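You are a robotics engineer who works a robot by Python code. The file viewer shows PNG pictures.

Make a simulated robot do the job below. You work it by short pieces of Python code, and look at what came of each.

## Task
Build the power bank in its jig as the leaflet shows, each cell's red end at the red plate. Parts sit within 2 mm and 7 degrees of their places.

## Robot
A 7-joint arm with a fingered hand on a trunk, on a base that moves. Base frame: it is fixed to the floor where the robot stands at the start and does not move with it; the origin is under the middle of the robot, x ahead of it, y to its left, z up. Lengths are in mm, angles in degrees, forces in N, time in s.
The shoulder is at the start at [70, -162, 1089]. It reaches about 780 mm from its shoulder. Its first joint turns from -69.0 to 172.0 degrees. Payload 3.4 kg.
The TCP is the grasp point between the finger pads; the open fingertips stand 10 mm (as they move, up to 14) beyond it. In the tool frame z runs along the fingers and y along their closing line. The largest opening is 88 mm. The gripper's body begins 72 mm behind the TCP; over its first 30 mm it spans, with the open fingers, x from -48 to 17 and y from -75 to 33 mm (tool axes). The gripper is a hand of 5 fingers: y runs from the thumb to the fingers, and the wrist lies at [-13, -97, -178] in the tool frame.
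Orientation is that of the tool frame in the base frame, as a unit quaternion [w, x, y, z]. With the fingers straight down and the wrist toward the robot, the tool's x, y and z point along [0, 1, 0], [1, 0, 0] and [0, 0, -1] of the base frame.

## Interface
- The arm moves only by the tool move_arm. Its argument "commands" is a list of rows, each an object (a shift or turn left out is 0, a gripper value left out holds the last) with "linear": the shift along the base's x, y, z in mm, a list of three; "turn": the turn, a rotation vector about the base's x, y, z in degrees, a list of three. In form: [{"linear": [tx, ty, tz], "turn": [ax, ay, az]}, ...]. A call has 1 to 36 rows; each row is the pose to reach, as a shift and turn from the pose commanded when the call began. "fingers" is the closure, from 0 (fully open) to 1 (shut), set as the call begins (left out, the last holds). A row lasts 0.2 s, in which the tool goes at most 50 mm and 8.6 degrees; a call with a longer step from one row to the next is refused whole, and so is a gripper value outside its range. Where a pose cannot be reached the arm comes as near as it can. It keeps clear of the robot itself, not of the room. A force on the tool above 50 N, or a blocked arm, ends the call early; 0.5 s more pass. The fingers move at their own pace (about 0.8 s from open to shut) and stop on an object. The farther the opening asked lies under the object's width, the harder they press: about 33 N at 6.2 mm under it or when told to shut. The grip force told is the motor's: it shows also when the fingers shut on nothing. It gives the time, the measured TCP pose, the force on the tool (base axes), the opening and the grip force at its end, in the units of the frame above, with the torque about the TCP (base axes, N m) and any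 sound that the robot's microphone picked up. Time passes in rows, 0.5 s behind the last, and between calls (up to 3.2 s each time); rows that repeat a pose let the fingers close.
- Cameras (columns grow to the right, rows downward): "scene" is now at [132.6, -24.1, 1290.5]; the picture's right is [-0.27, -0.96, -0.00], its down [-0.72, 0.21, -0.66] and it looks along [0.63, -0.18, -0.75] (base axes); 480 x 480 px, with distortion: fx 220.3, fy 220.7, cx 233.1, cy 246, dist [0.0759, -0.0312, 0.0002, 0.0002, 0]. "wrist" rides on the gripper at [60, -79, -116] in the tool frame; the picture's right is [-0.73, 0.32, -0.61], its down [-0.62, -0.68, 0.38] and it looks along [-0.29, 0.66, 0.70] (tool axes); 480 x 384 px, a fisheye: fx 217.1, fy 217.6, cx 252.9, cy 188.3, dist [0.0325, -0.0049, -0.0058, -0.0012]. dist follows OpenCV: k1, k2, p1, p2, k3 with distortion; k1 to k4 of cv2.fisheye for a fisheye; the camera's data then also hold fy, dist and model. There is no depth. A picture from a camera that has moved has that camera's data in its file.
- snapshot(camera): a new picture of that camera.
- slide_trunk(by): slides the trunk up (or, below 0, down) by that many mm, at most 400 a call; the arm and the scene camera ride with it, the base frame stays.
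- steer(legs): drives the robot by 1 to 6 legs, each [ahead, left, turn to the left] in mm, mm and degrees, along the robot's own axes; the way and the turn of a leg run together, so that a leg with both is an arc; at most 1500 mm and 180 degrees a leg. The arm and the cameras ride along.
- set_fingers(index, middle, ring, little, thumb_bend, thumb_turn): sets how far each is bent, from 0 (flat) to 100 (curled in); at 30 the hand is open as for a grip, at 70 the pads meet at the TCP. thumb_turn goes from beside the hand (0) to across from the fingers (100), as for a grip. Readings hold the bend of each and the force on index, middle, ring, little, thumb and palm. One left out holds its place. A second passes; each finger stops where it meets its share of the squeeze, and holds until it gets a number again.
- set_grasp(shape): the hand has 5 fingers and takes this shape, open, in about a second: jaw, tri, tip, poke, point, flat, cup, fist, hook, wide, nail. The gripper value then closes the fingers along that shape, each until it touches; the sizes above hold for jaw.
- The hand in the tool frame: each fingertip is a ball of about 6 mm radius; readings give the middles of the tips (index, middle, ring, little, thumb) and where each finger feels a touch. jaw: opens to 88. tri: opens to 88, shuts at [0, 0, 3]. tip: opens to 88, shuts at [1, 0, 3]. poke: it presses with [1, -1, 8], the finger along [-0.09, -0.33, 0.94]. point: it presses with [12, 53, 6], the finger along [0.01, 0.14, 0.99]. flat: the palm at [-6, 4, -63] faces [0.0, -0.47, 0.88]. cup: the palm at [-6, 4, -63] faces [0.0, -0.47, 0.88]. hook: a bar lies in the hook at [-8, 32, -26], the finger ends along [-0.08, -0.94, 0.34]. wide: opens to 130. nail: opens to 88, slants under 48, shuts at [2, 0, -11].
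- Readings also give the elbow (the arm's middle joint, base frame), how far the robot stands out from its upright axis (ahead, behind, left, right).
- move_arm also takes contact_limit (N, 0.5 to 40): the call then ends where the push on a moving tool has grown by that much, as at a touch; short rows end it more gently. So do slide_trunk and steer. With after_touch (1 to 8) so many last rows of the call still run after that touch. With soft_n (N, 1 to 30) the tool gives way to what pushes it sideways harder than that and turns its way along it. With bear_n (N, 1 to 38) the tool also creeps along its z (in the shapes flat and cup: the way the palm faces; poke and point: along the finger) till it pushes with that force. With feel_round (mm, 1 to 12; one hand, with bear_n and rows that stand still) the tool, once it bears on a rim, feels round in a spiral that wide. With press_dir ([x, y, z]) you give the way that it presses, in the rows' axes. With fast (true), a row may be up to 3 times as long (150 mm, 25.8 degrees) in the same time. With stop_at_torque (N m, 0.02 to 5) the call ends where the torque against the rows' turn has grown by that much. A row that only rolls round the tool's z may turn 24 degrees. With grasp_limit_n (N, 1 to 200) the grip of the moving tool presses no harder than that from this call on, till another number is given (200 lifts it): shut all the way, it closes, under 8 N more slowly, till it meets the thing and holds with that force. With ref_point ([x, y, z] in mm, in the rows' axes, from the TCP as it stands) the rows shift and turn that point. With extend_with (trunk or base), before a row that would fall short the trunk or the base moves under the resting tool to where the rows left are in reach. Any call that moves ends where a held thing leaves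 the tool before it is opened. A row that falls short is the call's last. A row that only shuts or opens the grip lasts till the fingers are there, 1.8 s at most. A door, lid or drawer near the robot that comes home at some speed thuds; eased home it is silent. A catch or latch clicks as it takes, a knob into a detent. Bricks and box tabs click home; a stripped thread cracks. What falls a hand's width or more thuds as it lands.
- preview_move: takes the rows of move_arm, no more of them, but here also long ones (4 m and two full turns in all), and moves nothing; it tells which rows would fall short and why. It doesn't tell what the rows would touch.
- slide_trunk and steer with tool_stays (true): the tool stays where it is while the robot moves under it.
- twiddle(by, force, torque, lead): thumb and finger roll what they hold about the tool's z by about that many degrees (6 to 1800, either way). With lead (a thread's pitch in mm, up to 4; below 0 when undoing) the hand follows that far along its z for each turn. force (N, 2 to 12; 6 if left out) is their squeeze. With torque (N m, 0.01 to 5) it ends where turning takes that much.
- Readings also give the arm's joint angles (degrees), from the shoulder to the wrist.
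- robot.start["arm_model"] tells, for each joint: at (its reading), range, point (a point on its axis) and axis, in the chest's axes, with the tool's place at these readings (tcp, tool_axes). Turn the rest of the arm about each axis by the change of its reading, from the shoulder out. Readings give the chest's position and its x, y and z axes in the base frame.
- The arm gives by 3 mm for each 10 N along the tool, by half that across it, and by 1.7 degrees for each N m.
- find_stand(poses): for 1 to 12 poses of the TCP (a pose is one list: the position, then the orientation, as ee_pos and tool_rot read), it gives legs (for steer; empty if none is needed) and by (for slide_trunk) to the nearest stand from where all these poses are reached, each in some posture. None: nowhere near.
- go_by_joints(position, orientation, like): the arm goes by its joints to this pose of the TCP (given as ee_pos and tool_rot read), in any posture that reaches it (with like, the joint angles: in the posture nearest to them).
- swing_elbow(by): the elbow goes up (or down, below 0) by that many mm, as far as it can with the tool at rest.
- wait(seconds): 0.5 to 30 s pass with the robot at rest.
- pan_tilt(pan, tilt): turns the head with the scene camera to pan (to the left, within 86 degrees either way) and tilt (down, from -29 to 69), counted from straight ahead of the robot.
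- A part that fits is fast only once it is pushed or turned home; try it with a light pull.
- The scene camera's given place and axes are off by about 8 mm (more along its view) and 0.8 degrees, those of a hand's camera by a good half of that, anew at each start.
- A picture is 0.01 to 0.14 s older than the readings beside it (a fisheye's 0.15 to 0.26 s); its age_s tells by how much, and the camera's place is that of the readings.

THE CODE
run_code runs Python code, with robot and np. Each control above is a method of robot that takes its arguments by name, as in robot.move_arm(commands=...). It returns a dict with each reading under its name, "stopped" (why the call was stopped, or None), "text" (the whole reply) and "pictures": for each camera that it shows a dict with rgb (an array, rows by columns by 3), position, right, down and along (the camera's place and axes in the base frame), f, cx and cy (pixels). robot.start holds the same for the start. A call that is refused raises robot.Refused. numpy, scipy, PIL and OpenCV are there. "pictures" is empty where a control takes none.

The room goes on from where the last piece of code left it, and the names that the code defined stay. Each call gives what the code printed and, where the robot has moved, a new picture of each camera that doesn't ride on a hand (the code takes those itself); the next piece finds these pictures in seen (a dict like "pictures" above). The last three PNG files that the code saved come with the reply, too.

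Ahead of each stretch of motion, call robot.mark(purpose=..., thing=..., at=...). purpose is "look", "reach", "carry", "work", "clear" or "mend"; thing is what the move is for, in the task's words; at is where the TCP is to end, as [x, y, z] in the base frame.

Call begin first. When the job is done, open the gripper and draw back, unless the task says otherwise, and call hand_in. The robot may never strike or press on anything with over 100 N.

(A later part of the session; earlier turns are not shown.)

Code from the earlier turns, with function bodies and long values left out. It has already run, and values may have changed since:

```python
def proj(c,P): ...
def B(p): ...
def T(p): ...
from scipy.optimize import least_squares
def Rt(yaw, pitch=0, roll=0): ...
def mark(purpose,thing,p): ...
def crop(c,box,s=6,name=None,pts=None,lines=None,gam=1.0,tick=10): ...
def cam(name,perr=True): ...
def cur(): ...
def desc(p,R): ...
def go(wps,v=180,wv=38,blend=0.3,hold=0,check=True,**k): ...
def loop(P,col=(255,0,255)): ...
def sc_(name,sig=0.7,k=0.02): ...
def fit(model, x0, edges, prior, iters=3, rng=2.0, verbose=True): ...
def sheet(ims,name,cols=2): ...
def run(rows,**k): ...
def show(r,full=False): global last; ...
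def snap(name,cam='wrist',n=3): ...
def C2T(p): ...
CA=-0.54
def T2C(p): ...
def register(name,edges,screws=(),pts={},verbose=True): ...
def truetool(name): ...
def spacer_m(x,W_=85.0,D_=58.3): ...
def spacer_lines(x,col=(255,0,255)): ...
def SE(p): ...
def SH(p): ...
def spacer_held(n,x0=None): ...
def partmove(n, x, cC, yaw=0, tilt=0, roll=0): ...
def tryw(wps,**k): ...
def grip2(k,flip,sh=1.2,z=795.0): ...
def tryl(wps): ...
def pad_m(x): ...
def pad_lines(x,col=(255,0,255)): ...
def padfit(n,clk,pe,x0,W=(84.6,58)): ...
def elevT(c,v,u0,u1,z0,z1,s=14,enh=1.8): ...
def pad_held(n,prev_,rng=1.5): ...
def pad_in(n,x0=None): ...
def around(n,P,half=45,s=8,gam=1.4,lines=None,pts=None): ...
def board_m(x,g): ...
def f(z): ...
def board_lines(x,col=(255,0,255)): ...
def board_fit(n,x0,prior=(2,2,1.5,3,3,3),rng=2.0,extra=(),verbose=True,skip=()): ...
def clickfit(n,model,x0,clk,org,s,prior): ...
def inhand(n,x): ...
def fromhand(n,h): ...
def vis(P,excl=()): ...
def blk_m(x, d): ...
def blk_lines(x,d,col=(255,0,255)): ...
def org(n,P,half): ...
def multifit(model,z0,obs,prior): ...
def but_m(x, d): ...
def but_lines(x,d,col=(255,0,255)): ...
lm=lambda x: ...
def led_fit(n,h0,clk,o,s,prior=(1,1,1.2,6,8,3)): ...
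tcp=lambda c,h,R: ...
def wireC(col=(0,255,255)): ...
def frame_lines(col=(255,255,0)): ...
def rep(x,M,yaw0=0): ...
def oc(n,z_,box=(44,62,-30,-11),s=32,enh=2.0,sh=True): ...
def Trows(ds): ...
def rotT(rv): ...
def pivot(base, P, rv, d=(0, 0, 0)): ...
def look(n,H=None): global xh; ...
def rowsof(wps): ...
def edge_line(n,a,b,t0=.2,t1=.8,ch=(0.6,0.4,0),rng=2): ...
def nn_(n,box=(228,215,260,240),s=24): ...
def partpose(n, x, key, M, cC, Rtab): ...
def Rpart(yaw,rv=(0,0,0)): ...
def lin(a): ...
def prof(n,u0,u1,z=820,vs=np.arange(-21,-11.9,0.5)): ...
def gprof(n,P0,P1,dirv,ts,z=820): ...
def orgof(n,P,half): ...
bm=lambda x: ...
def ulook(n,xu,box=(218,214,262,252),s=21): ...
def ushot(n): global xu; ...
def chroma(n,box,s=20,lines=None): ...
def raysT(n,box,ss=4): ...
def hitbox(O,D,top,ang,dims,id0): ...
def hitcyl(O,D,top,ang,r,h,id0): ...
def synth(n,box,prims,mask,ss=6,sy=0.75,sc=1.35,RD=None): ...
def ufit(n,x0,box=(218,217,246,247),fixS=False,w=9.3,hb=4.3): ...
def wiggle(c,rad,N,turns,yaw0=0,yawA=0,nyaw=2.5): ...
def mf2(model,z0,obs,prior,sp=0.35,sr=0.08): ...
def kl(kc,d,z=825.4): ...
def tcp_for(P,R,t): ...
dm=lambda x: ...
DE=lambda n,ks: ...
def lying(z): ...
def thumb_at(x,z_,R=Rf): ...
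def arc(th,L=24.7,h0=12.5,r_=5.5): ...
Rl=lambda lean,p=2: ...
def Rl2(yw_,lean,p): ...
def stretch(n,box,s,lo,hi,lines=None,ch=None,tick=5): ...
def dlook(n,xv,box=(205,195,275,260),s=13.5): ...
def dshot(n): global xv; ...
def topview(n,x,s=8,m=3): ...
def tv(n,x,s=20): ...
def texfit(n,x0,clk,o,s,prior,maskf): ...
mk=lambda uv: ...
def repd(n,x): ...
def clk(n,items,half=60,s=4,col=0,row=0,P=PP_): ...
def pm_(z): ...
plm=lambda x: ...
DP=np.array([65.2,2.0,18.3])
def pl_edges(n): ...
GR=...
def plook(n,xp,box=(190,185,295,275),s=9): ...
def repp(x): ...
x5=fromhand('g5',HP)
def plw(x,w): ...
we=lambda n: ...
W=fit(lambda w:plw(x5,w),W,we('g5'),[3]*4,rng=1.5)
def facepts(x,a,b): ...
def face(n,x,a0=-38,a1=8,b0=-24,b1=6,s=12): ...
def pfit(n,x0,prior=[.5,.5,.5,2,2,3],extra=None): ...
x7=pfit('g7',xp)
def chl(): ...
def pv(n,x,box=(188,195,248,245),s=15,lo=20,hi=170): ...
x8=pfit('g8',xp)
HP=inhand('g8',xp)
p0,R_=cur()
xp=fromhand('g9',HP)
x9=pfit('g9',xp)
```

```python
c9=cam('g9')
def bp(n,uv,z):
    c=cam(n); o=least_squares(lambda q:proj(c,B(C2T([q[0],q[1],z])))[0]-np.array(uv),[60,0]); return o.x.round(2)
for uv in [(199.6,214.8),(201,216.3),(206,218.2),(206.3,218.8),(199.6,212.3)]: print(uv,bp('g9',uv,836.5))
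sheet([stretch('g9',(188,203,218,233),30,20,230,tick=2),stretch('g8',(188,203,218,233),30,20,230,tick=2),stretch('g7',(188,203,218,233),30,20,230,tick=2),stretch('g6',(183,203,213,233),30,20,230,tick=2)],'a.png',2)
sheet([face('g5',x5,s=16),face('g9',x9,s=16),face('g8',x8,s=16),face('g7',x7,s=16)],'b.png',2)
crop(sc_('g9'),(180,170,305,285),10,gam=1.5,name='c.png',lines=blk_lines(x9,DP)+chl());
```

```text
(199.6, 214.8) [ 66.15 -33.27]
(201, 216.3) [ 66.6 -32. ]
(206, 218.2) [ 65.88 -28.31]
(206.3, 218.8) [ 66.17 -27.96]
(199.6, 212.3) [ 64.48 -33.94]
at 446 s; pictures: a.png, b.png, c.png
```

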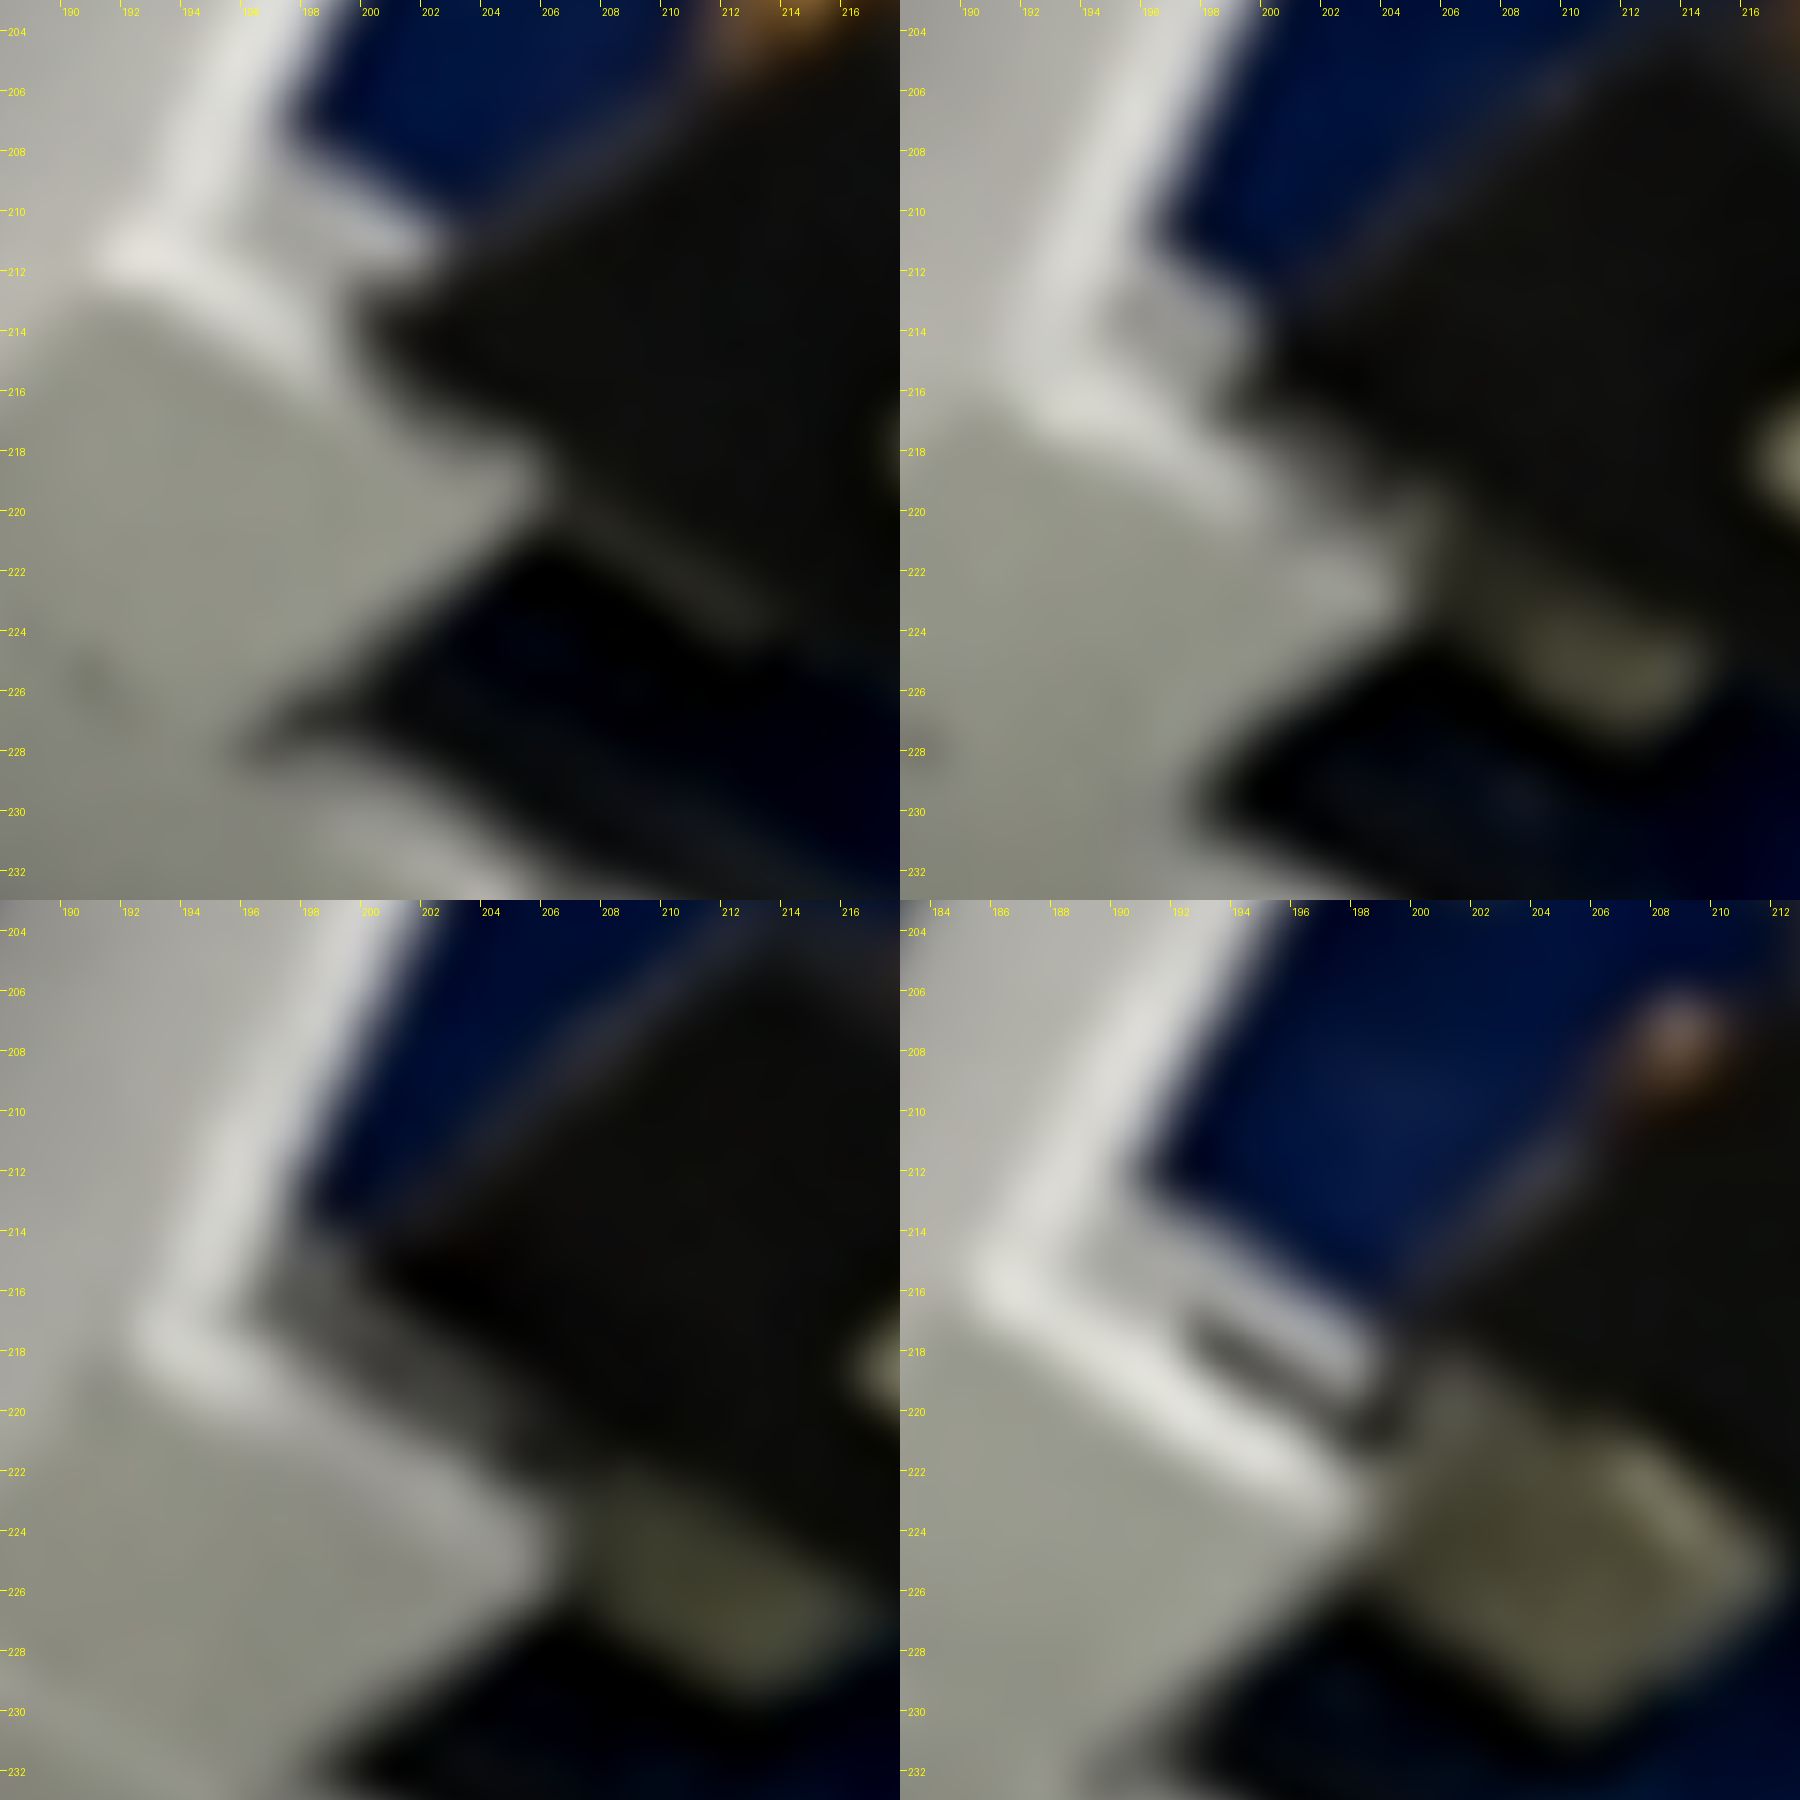

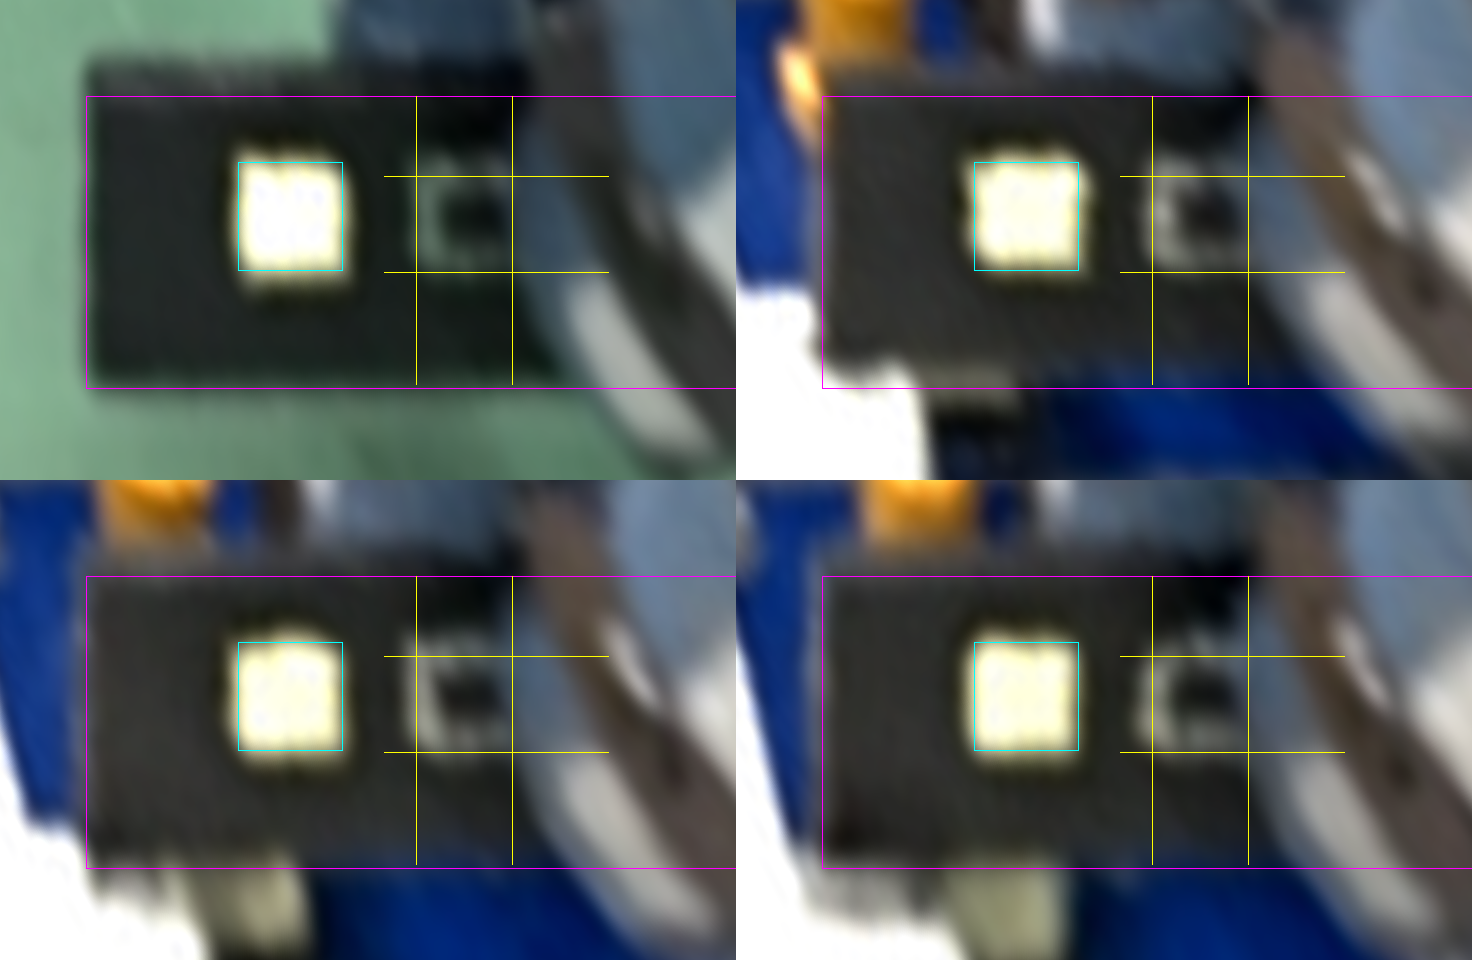

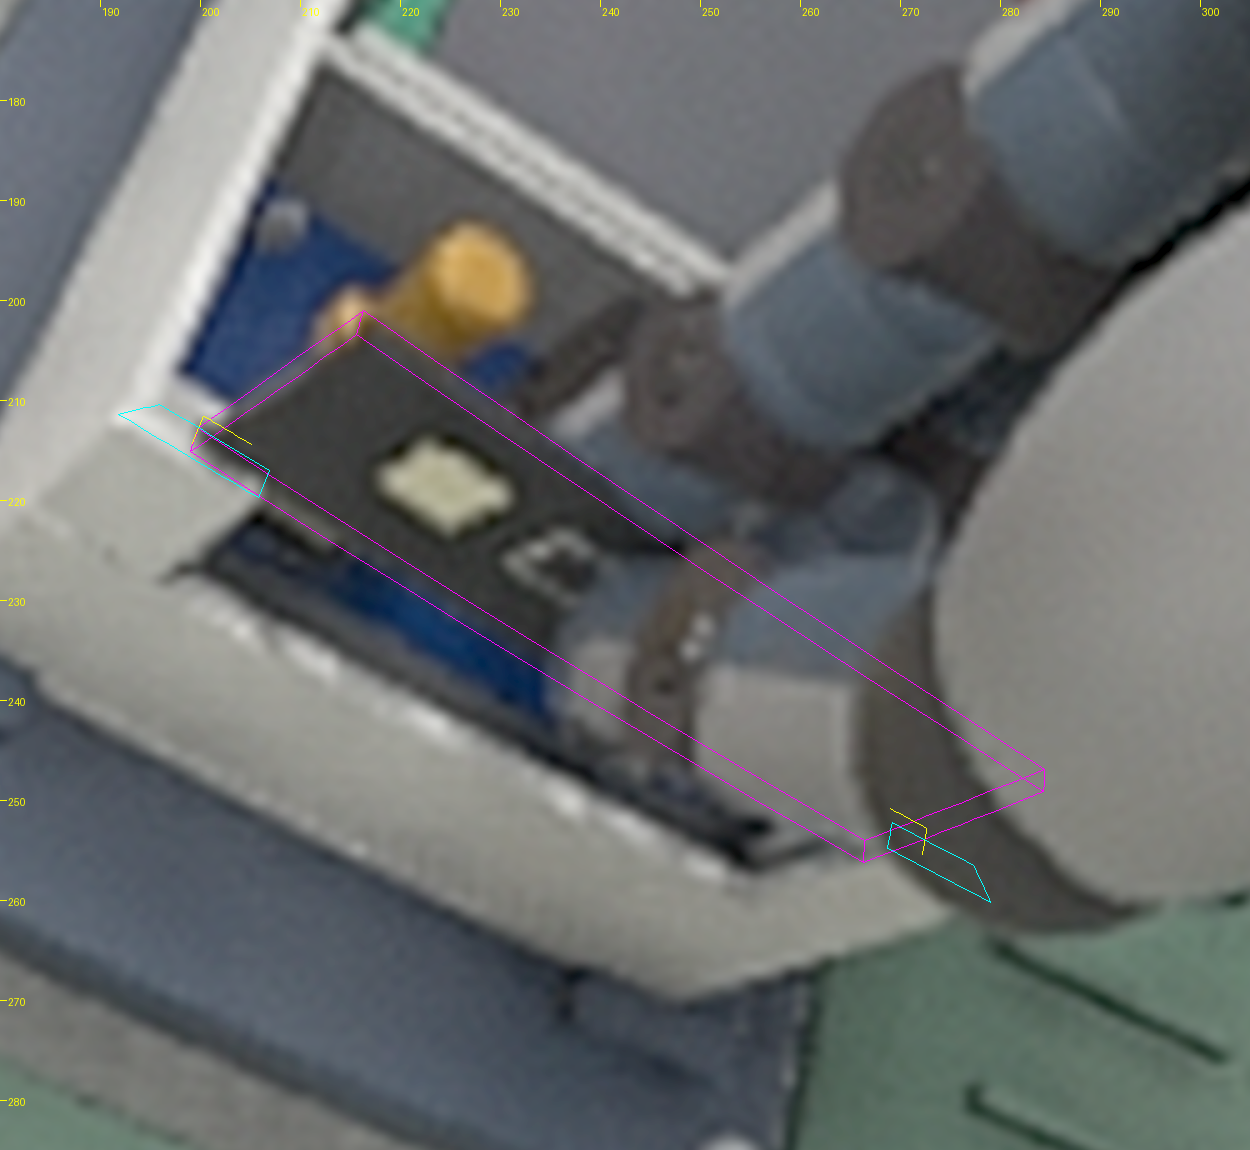

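```python
p0,R_=cur(); base=(T(p0),R_); off=T(p0)-T(truetool('g9')[0])
top=x9[:3]+off; far=C2T([63.6,31.5,829.6])+off
# roll about v through the top edge (bottom goes left), yaw about z
s1=pivot(base,top,(0,3.3,0)); s1=pivot(s1,top,(0,0,-1.0),(0,1.0,0.6))
print(T(B(top)+rotT((0,3.3,0))@(B(top-[0,0,18])-B(top)))-top)
s2=pivot(s1,far+[0,1,0.6],(2.5,0,0),(0,0,-0.6))
print(T(B(far)+rotT((2.5,0,0))@(B(far-[0,65,0])-B(far)))-far)
print(desc(B(s1[0]),s1[1]),desc(B(s2[0]),s2[1]))
mark('carry','port plate',s2[0])
r=go([(base[0]+[0,0,0.7],base[1]),s1,s1,s2],v=4,wv=5,blend=0,hold=1,contact_limit=3.0)
snap('g10'); register('g10',GR,('sNR','sNL','sFR'))
HP=inhand('g9',x9); xp=fromhand('g10',HP); repp(xp)
x10=pfit('g10',xp,extra=[('FL','FR',{'t0':0.02,'t1':0.2,'n':7}),('bNL','bNR',{'t0':0.2,'t1':0.5,'n':12}),('NL','bNL',{'n':7,'t0':0.1,'t1':0.7})]); pv('g10',x10,box=(188,192,248,242))
```

```text
[ -1.03615249   0.         -17.9701527 ]
[ -0.         -64.9381344   -2.83526018]
[ 66.6  12.6 850.5] yaw 82.0 p -7.8 r 1.9 [ 66.6  11.8 848.5] yaw 82.0 p -8.2 r -0.6
t 447.6 [ 65.7  13.3 849.1] yaw 82.3 p -7.8 r -0.2 F [-0.6 -1.3 -0.2] gap 0.0 gf 7.7 ff [4.5, 3.8, 0.1, 0.0, 8.1, 0.0] q [-20, 78, -61, 95, 52, 27, -11]
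    touch: [[8.4, -1.3, 2.2], [-8.2, 0.6, 2.9], -, -, [0.9, -1.9, 2.4]]
g10 cam-implied tool [ 63.2  12.3 848. ] yaw 82.2 p -7.9 r -0.1 | cmd [ 66.6  11.8 848.5] yaw 82.0 p -8.2 r -0.6
g10 reg [ 0.3   1.02  0.14  0.03 -0.01 -0.19] ['sNR', 'sNL', 'sFR'] n 56 rms 0.22 tool [ 65.4  13.6 848.2] yaw 82.1 p -7.9 r 0.0
bottom near [ 64.69 -32.92 834.11] far [ 63.17  32.08 829.12] ang [ 1.3  4.4 -2.5]
fit [ 64.97  14.31 850.    90.35   3.81  -3.17]
   [('g10', 'w1', 'w2', 4, 0.1), ('g10', 'w2', 'w3', 5, -0.12), ('g10', 'w3', 'w4', 4, 0.04), ('g10', 'w4', 'w1', 5, -0.28), ('g10', 'FL', 'FR', 7, 0.37), ('g10', 'bNL', 'bNR', 9, -0.09), ('g10', 'NL', 'bNL', 7, 0.19)]
bottom near [ 64.35 -32.92 833.93] far [ 63.33  32.13 829.6 ] ang [ 0.9  3.8 -3.2]
at 448 s; pictures: scene, a.png
```

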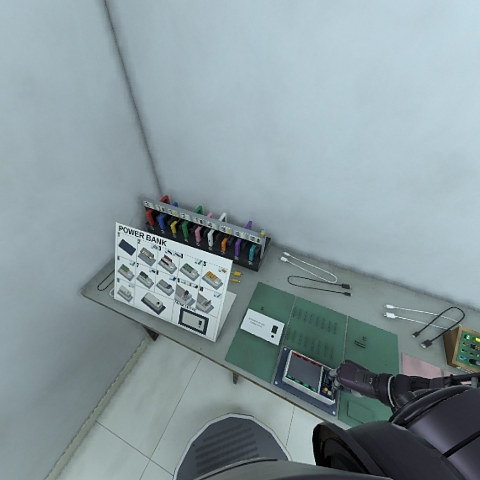

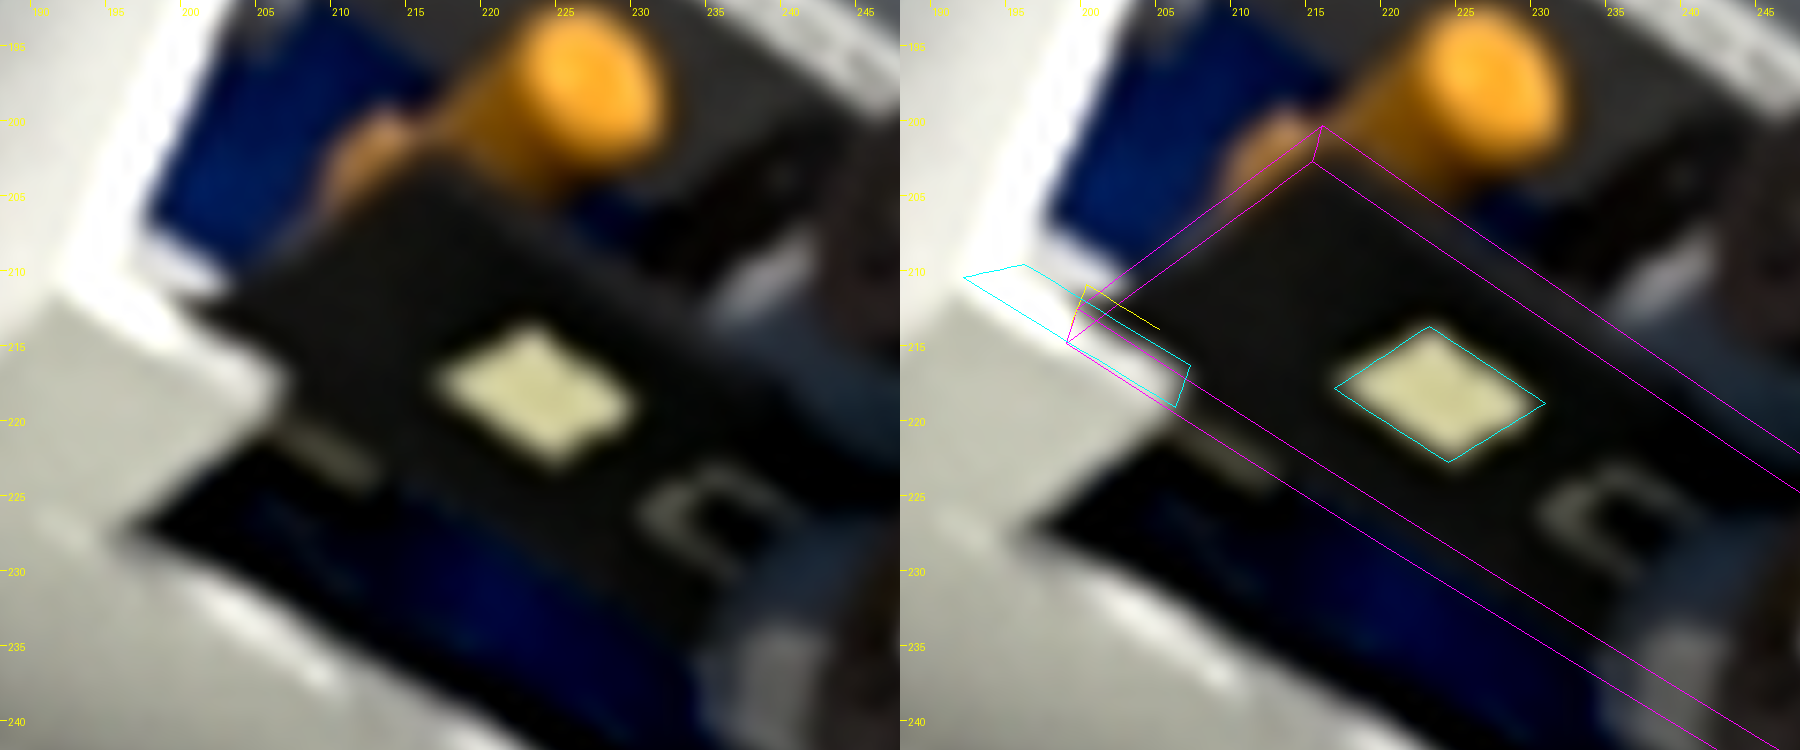

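```python
p0,R_=cur(); base=(T(p0),R_); off=T(p0)-T(truetool('g10')[0])
far=C2T([63.6,32.3,831.5])+off
s1=pivot(base,far,(3.3,0,0),(0,0.2,0))
s2=(s1[0]+[0,0,-2.0],s1[1])
print(desc(B(s1[0]),s1[1]),desc(B(s2[0]),s2[1]))
mark('carry','port plate',s2[0])
r=go([s1,s2],v=4,wv=5,blend=0,hold=1,contact_limit=3.0)
snap('g11'); register('g11',GR,('sNR','sNL','sFR'))
HP=inhand('g10',x10); xp=fromhand('g11',HP); repp(xp)
x11=pfit('g11',xp,extra=[('FL','FR',{'t0':0.02,'t1':0.2,'n':7}),('bNL','bNR',{'t0':0.25,'t1':0.5,'n':12}),('NL','bNL',{'n':7,'t0':0.1,'t1':0.5})]); pv('g11',x11,box=(188,192,248,242))
crop(sc_('g11'),(180,170,305,285),10,gam=1.5,name='c.png',lines=blk_lines(x11,DP)+chl());
```

```text
[ 66.6  11.1 846.6] yaw 82.0 p -8.7 r -3.8 [ 66.6  11.1 844.6] yaw 82.0 p -8.7 r -3.8
t 449.2 [ 66.   13.2 844.5] yaw 82.3 p -8.3 r -3.6 F [ 0.  -0.9  0.7] gap 0.0 gf 7.8 ff [4.9, 3.6, 0.0, 0.0, 8.8, 0.0] q [-23, 77, -58, 95, 58, 28, -20]
    touch: [[8.2, -0.8, 2.2], [-8.3, 0.1, 2.9], -, -, [1.7, -2.8, 3.1]]
g11 cam-implied tool [ 65.9  12.3 844.9] yaw 82.2 p -8.5 r -3.5 | cmd [ 66.6  11.1 844.6] yaw 82.0 p -8.7 r -3.8
g11 reg [-0.11 -0.28  0.56 -0.01  0.01 -0.21] ['sNR', 'sNL', 'sFR'] n 56 rms 0.31 tool [ 65.4  12.6 844.3] yaw 82.2 p -8.5 r -3.4
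bottom near [ 64.38 -33.02 828.13] far [ 63.26  32.17 827.76] ang [ 1.   0.3 -3.1]
fit [ 65.19  13.12 846.07  90.46   1.16  -3.81]
   [('g11', 'w1', 'w2', 4, 0.05), ('g11', 'w2', 'w3', 5, -0.3), ('g11', 'w3', 'w4', 4, 0.04), ('g11', 'w4', 'w1', 5, -0.2), ('g11', 'FL', 'FR', 4, 0.25), ('g11', 'bNL', 'bNR', 9, -0.01), ('g11', 'NL', 'bNL', 7, 0.0)]
bottom near [ 64.83 -33.32 828.47] far [ 63.69  31.86 827.15] ang [ 1.   1.2 -3.8]
at 449 s; pictures: scene, a.png, c.png
```

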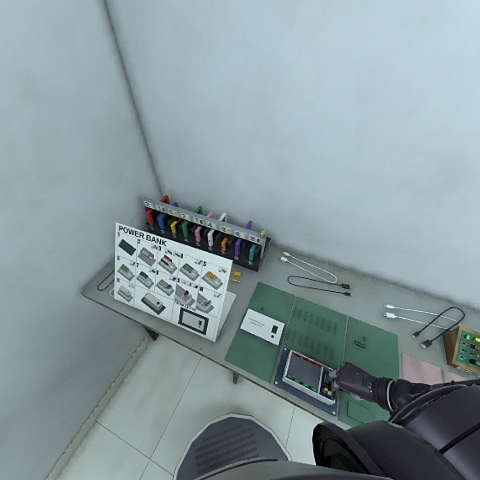

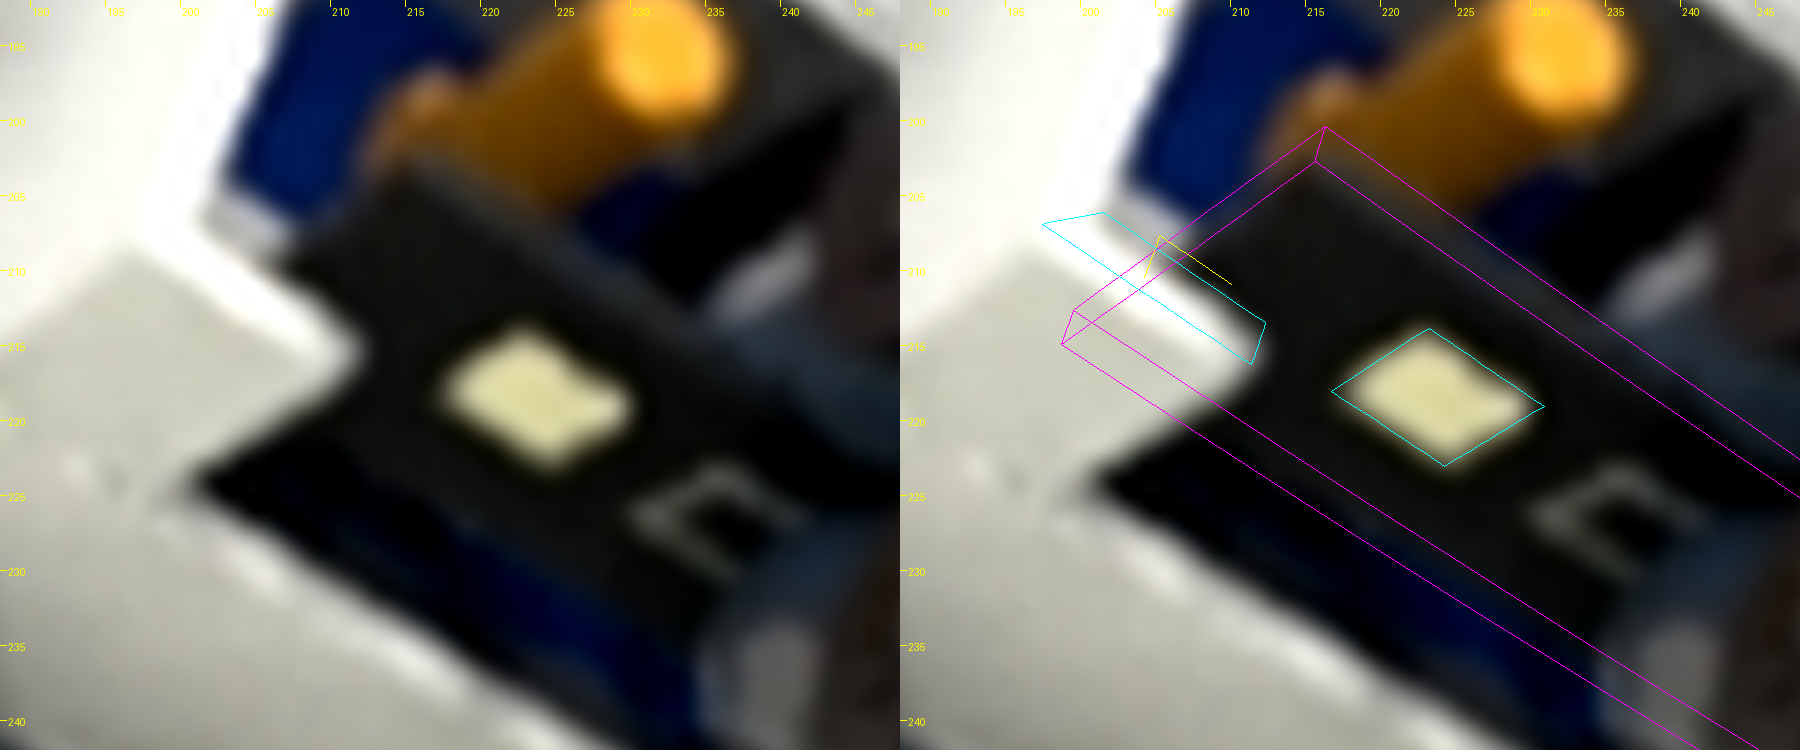

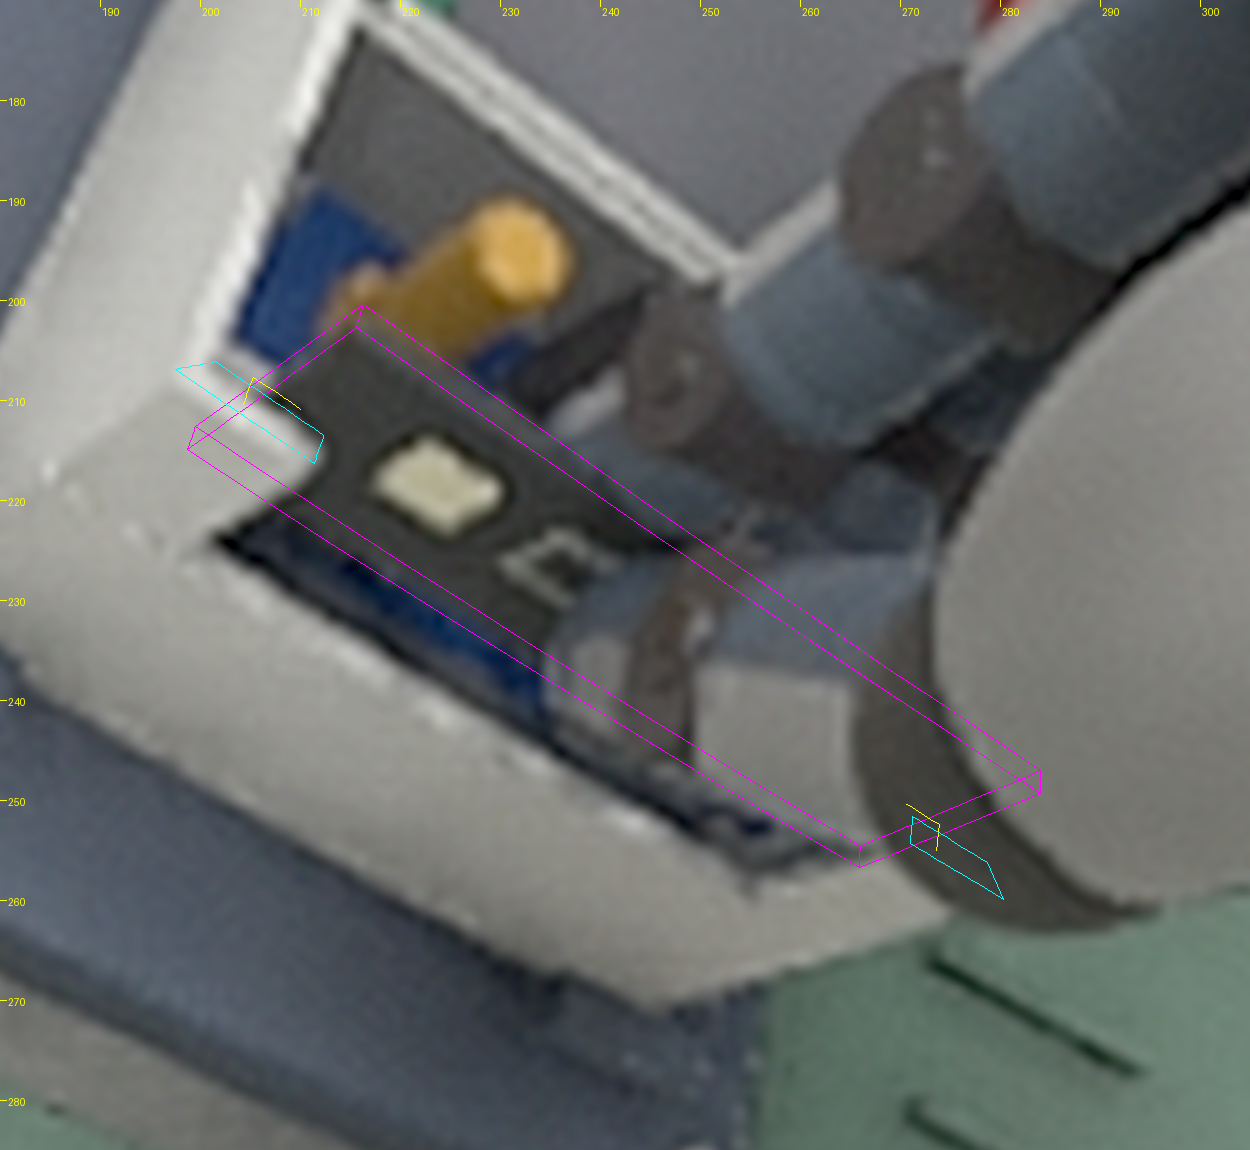

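```python
p0,R_=cur(); mark('clear','port plate',T(p0))
r=robot.set_fingers(index=65.5,middle=67,thumb_bend=63); show(r); print(r['bend'],r['fingertips'])
snap('g12'); register('g12',GR,('sNR','sNL','sFR'))
xs=np.r_[C2T([63.5,0,836.5]),90+CA,0,0]
crop(sc_('g12'),(180,170,305,285),10,gam=1.5,name='c.png',lines=blk_lines(xs,DP)+chl());
pv('g12',xs,box=(188,192,248,242))
```

```text
t 450.5 [ 65.6  13.2 844.5] yaw 82.3 p -8.3 r -3.6 F [ 1.1 -0.4  0. ] gap 8.3 gf 0.5 ff [1.4, 0.1, 0.0, 0.1, 0.0, 0.1] q [-23, 77, -58, 95, 58, 28, -20]
    mean force: [-0.29, -0.28, 0.24]
    touch: [[6.4, 11.4, 9.2], -, -, -, -]
[65.0, 67.0, 100.0, 100.0, 62.0, 100.0] [[5.9, 8.7, 4.6], [-8.9, 9.3, 2.3], [-22.1, -4.2, -55.3], [-30.6, -5.7, -60.1], [1.3, -15.7, 2.1]]
g12 cam-implied tool [ 65.6  12.3 844.9] yaw 82.2 p -8.5 r -3.5 | cmd [ 66.6  11.1 844.6] yaw 82.0 p -8.7 r -3.8
g12 reg [-0.16 -0.06  0.04  0.02  0.01 -0.2 ] ['sNR', 'sNL', 'sFR'] n 56 rms 0.26 tool [ 65.7  12.5 844.5] yaw 82.1 p -8.4 r -3.4
at 451 s; pictures: scene, c.png, a.png
```

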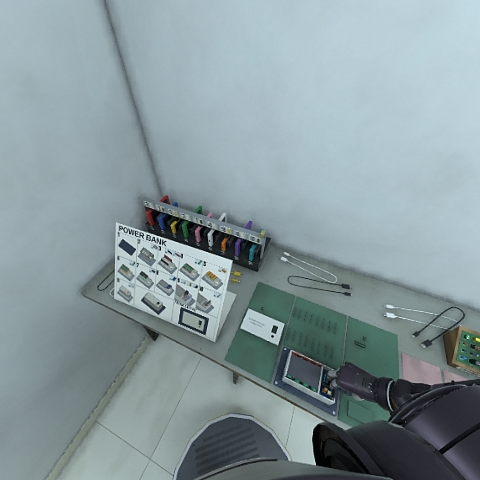

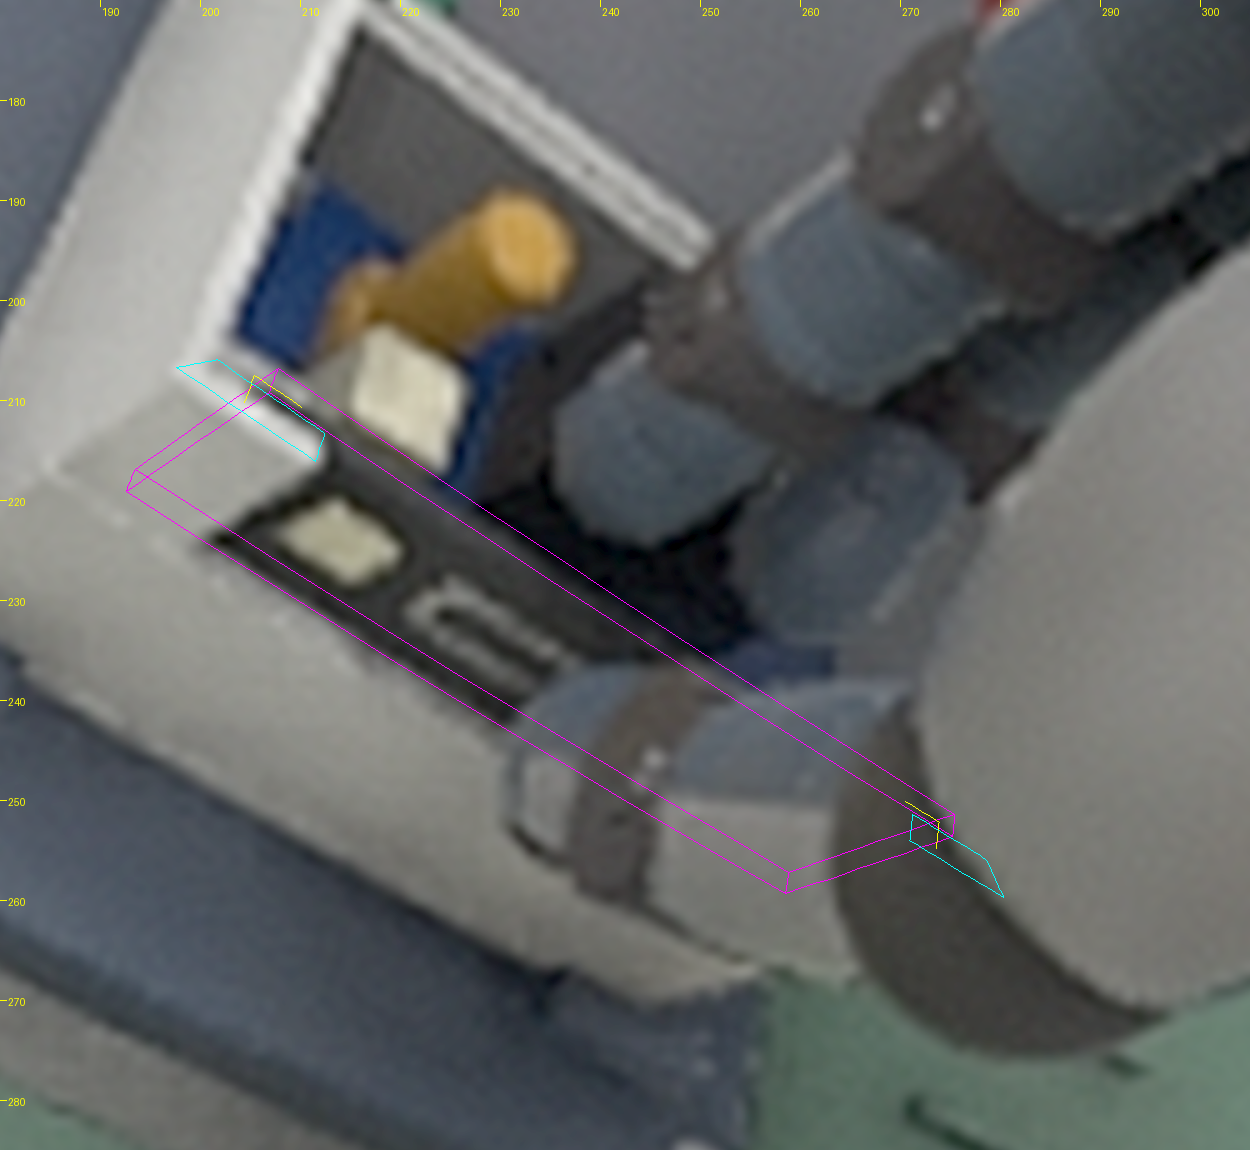

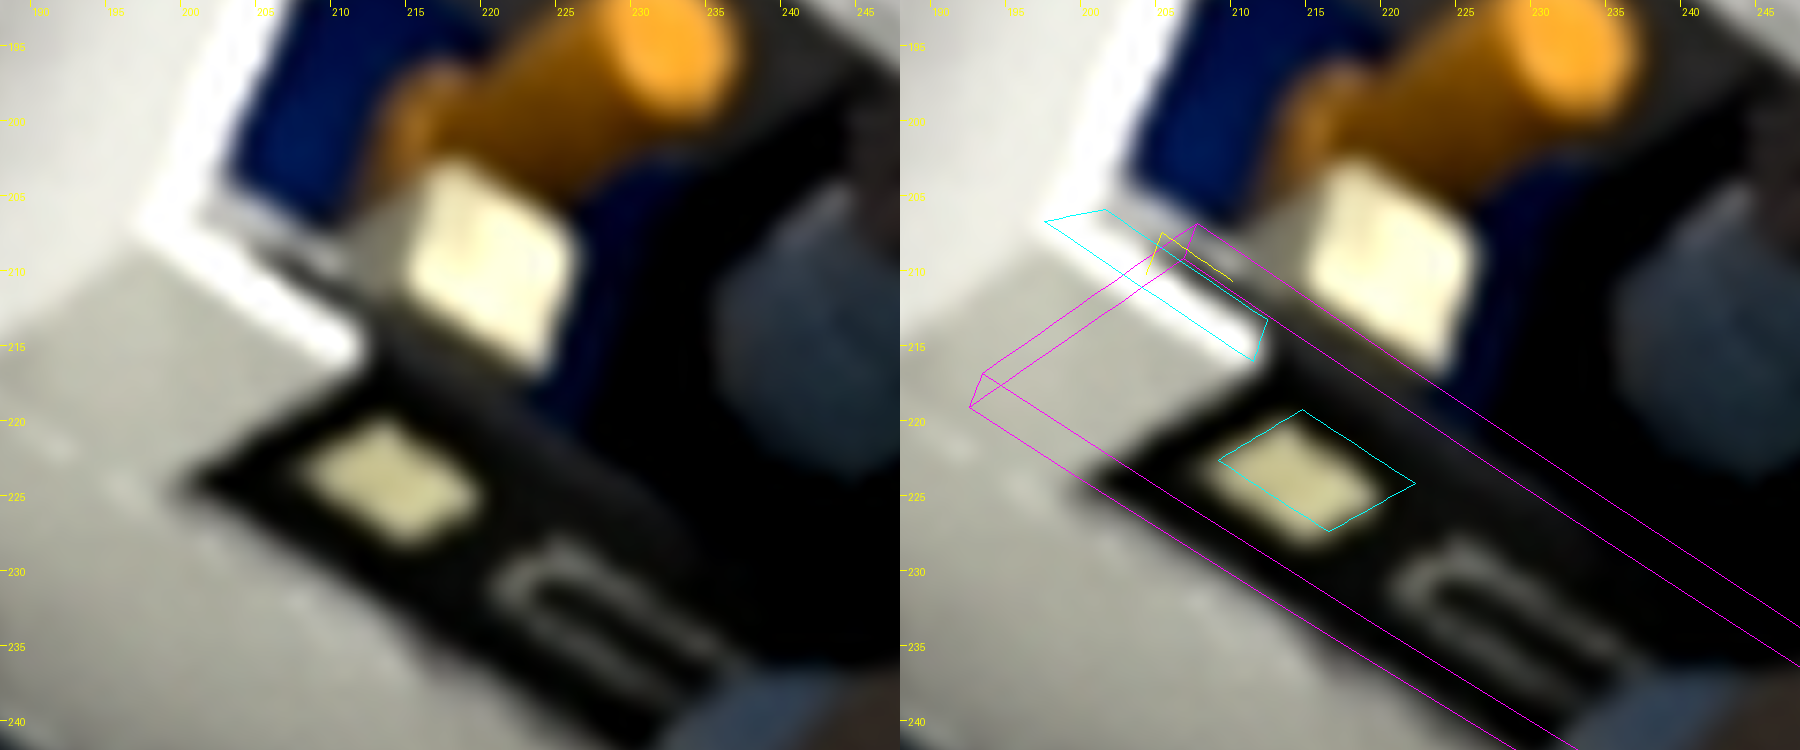

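```python
def seatfit(n,z0=834.4):
    mk=lambda q:np.r_[C2T([63.5+q[0],q[1],q[2]]),90+CA,q[3],0]
    q=fit(lambda q:plw(mk(q),W),[0,0,z0,0],we(n),[.15,.4,3,.3],rng=1.6); return mk(q)
xs=seatfit('g12')
pw,Rw=truetool('g12'); ft=np.array(r['fingertips'])
print([T2C(T(pw+Rw@f)).round(1) for f in ft[[0,1,4]]])
p0,R_=cur(); P=T(p0); R1=Rt(85,-8,0)
mark('work','port plate',P+[8.6,0.5,-4])
r=go([(P+[4,0.3,2.0],Rt(83.5,-8.3,-2)),(P+[8.6,0.5,1.0],R1)],v=25,wv=15)
r=run(Trows([(0,0,-1.0*i) for i in range(1,10)]),contact_limit=8)
snap('g13'); register('g13',GR,('sNR','sNL','sFR'))
pw,Rw=truetool('g13'); print([T2C(T(pw+Rw@np.array(f))).round(1) for f in np.array(r['fingertips'])[[0,1,4]]])
xs=seatfit('g13',xs[2])
crop(sc_('g13'),(180,160,305,275),10,gam=1.5,name='c.png',lines=blk_lines(xs,DP)+chl());
```

```text
fit [ -0.    -0.09 834.72   0.01]
   [('g12', 'w1', 'w2', 4, 0.04), ('g12', 'w2', 'w3', 5, 0.11), ('g12', 'w3', 'w4', 4, 0.06), ('g12', 'w4', 'w1', 5, 0.09)]
[array([ 53.6,  -5.5, 840.8]), array([ 55.2,   9.1, 844.1]), array([ 78.5,  -4. , 840. ])]
t 452.4 [ 73.9  11.8 846.1] yaw 85.1 p -7.8 r -0.1 F [-0.2  0.1 -0.3] gap 13.0 gf 0.1 ff [0.0, 0.0, 0.0, 0.0, 0.0, 0.0] q [-18, 78, -63, 93, 46, 29, -7]
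t 454.1 [ 72.8  12.3 842.4] yaw 85.1 p -7.8 r -0.3 F [-0.8 -1.1  2.7] gap 13.0 gf 0.9 ff [0.1, 2.4, 0.0, 0.1, 0.0, 0.0] q [-18, 77, -64, 92, 45, 29, -6]
    touch: [-, [-6.0, 6.9, 9.5], -, -, -]
    stopped in row 6: the force on the tool changed by as much as was asked; the commanded pose now lies on the row's line, as far along as the tool got
    cmd [ 75.2  11.6 843.7] yaw 85.0 p -8.0 r 0.0
g13 cam-implied tool [ 72.   11.4 842.9] yaw 85.2 p -7.8 r -0.1 | cmd [ 75.2  11.6 843.7] yaw 85.0 p -8.0 r 0.0
g13 reg [ 0.79  0.85 -0.05  0.01 -0.08 -0.17] ['sNR', 'sNL', 'sFR'] n 56 rms 0.27 tool [ 73.1  13.  842.9] yaw 85.0 p -7.9 r -0.1
[array([ 57.2,  -4.5, 841.1]), array([ 62.8,   9.9, 841. ]), array([ 86.1,  -2.9, 838.7])]
fit [ -0.01  -0.18 834.66   0.01]
   [('g13', 'w1', 'w2', 4, 0.1), ('g13', 'w2', 'w3', 5, 0.01), ('g13', 'w3', 'w4', 4, -0.0), ('g13', 'w4', 'w1', 5, -0.01)]
at 454 s; pictures: scene, c.png
```

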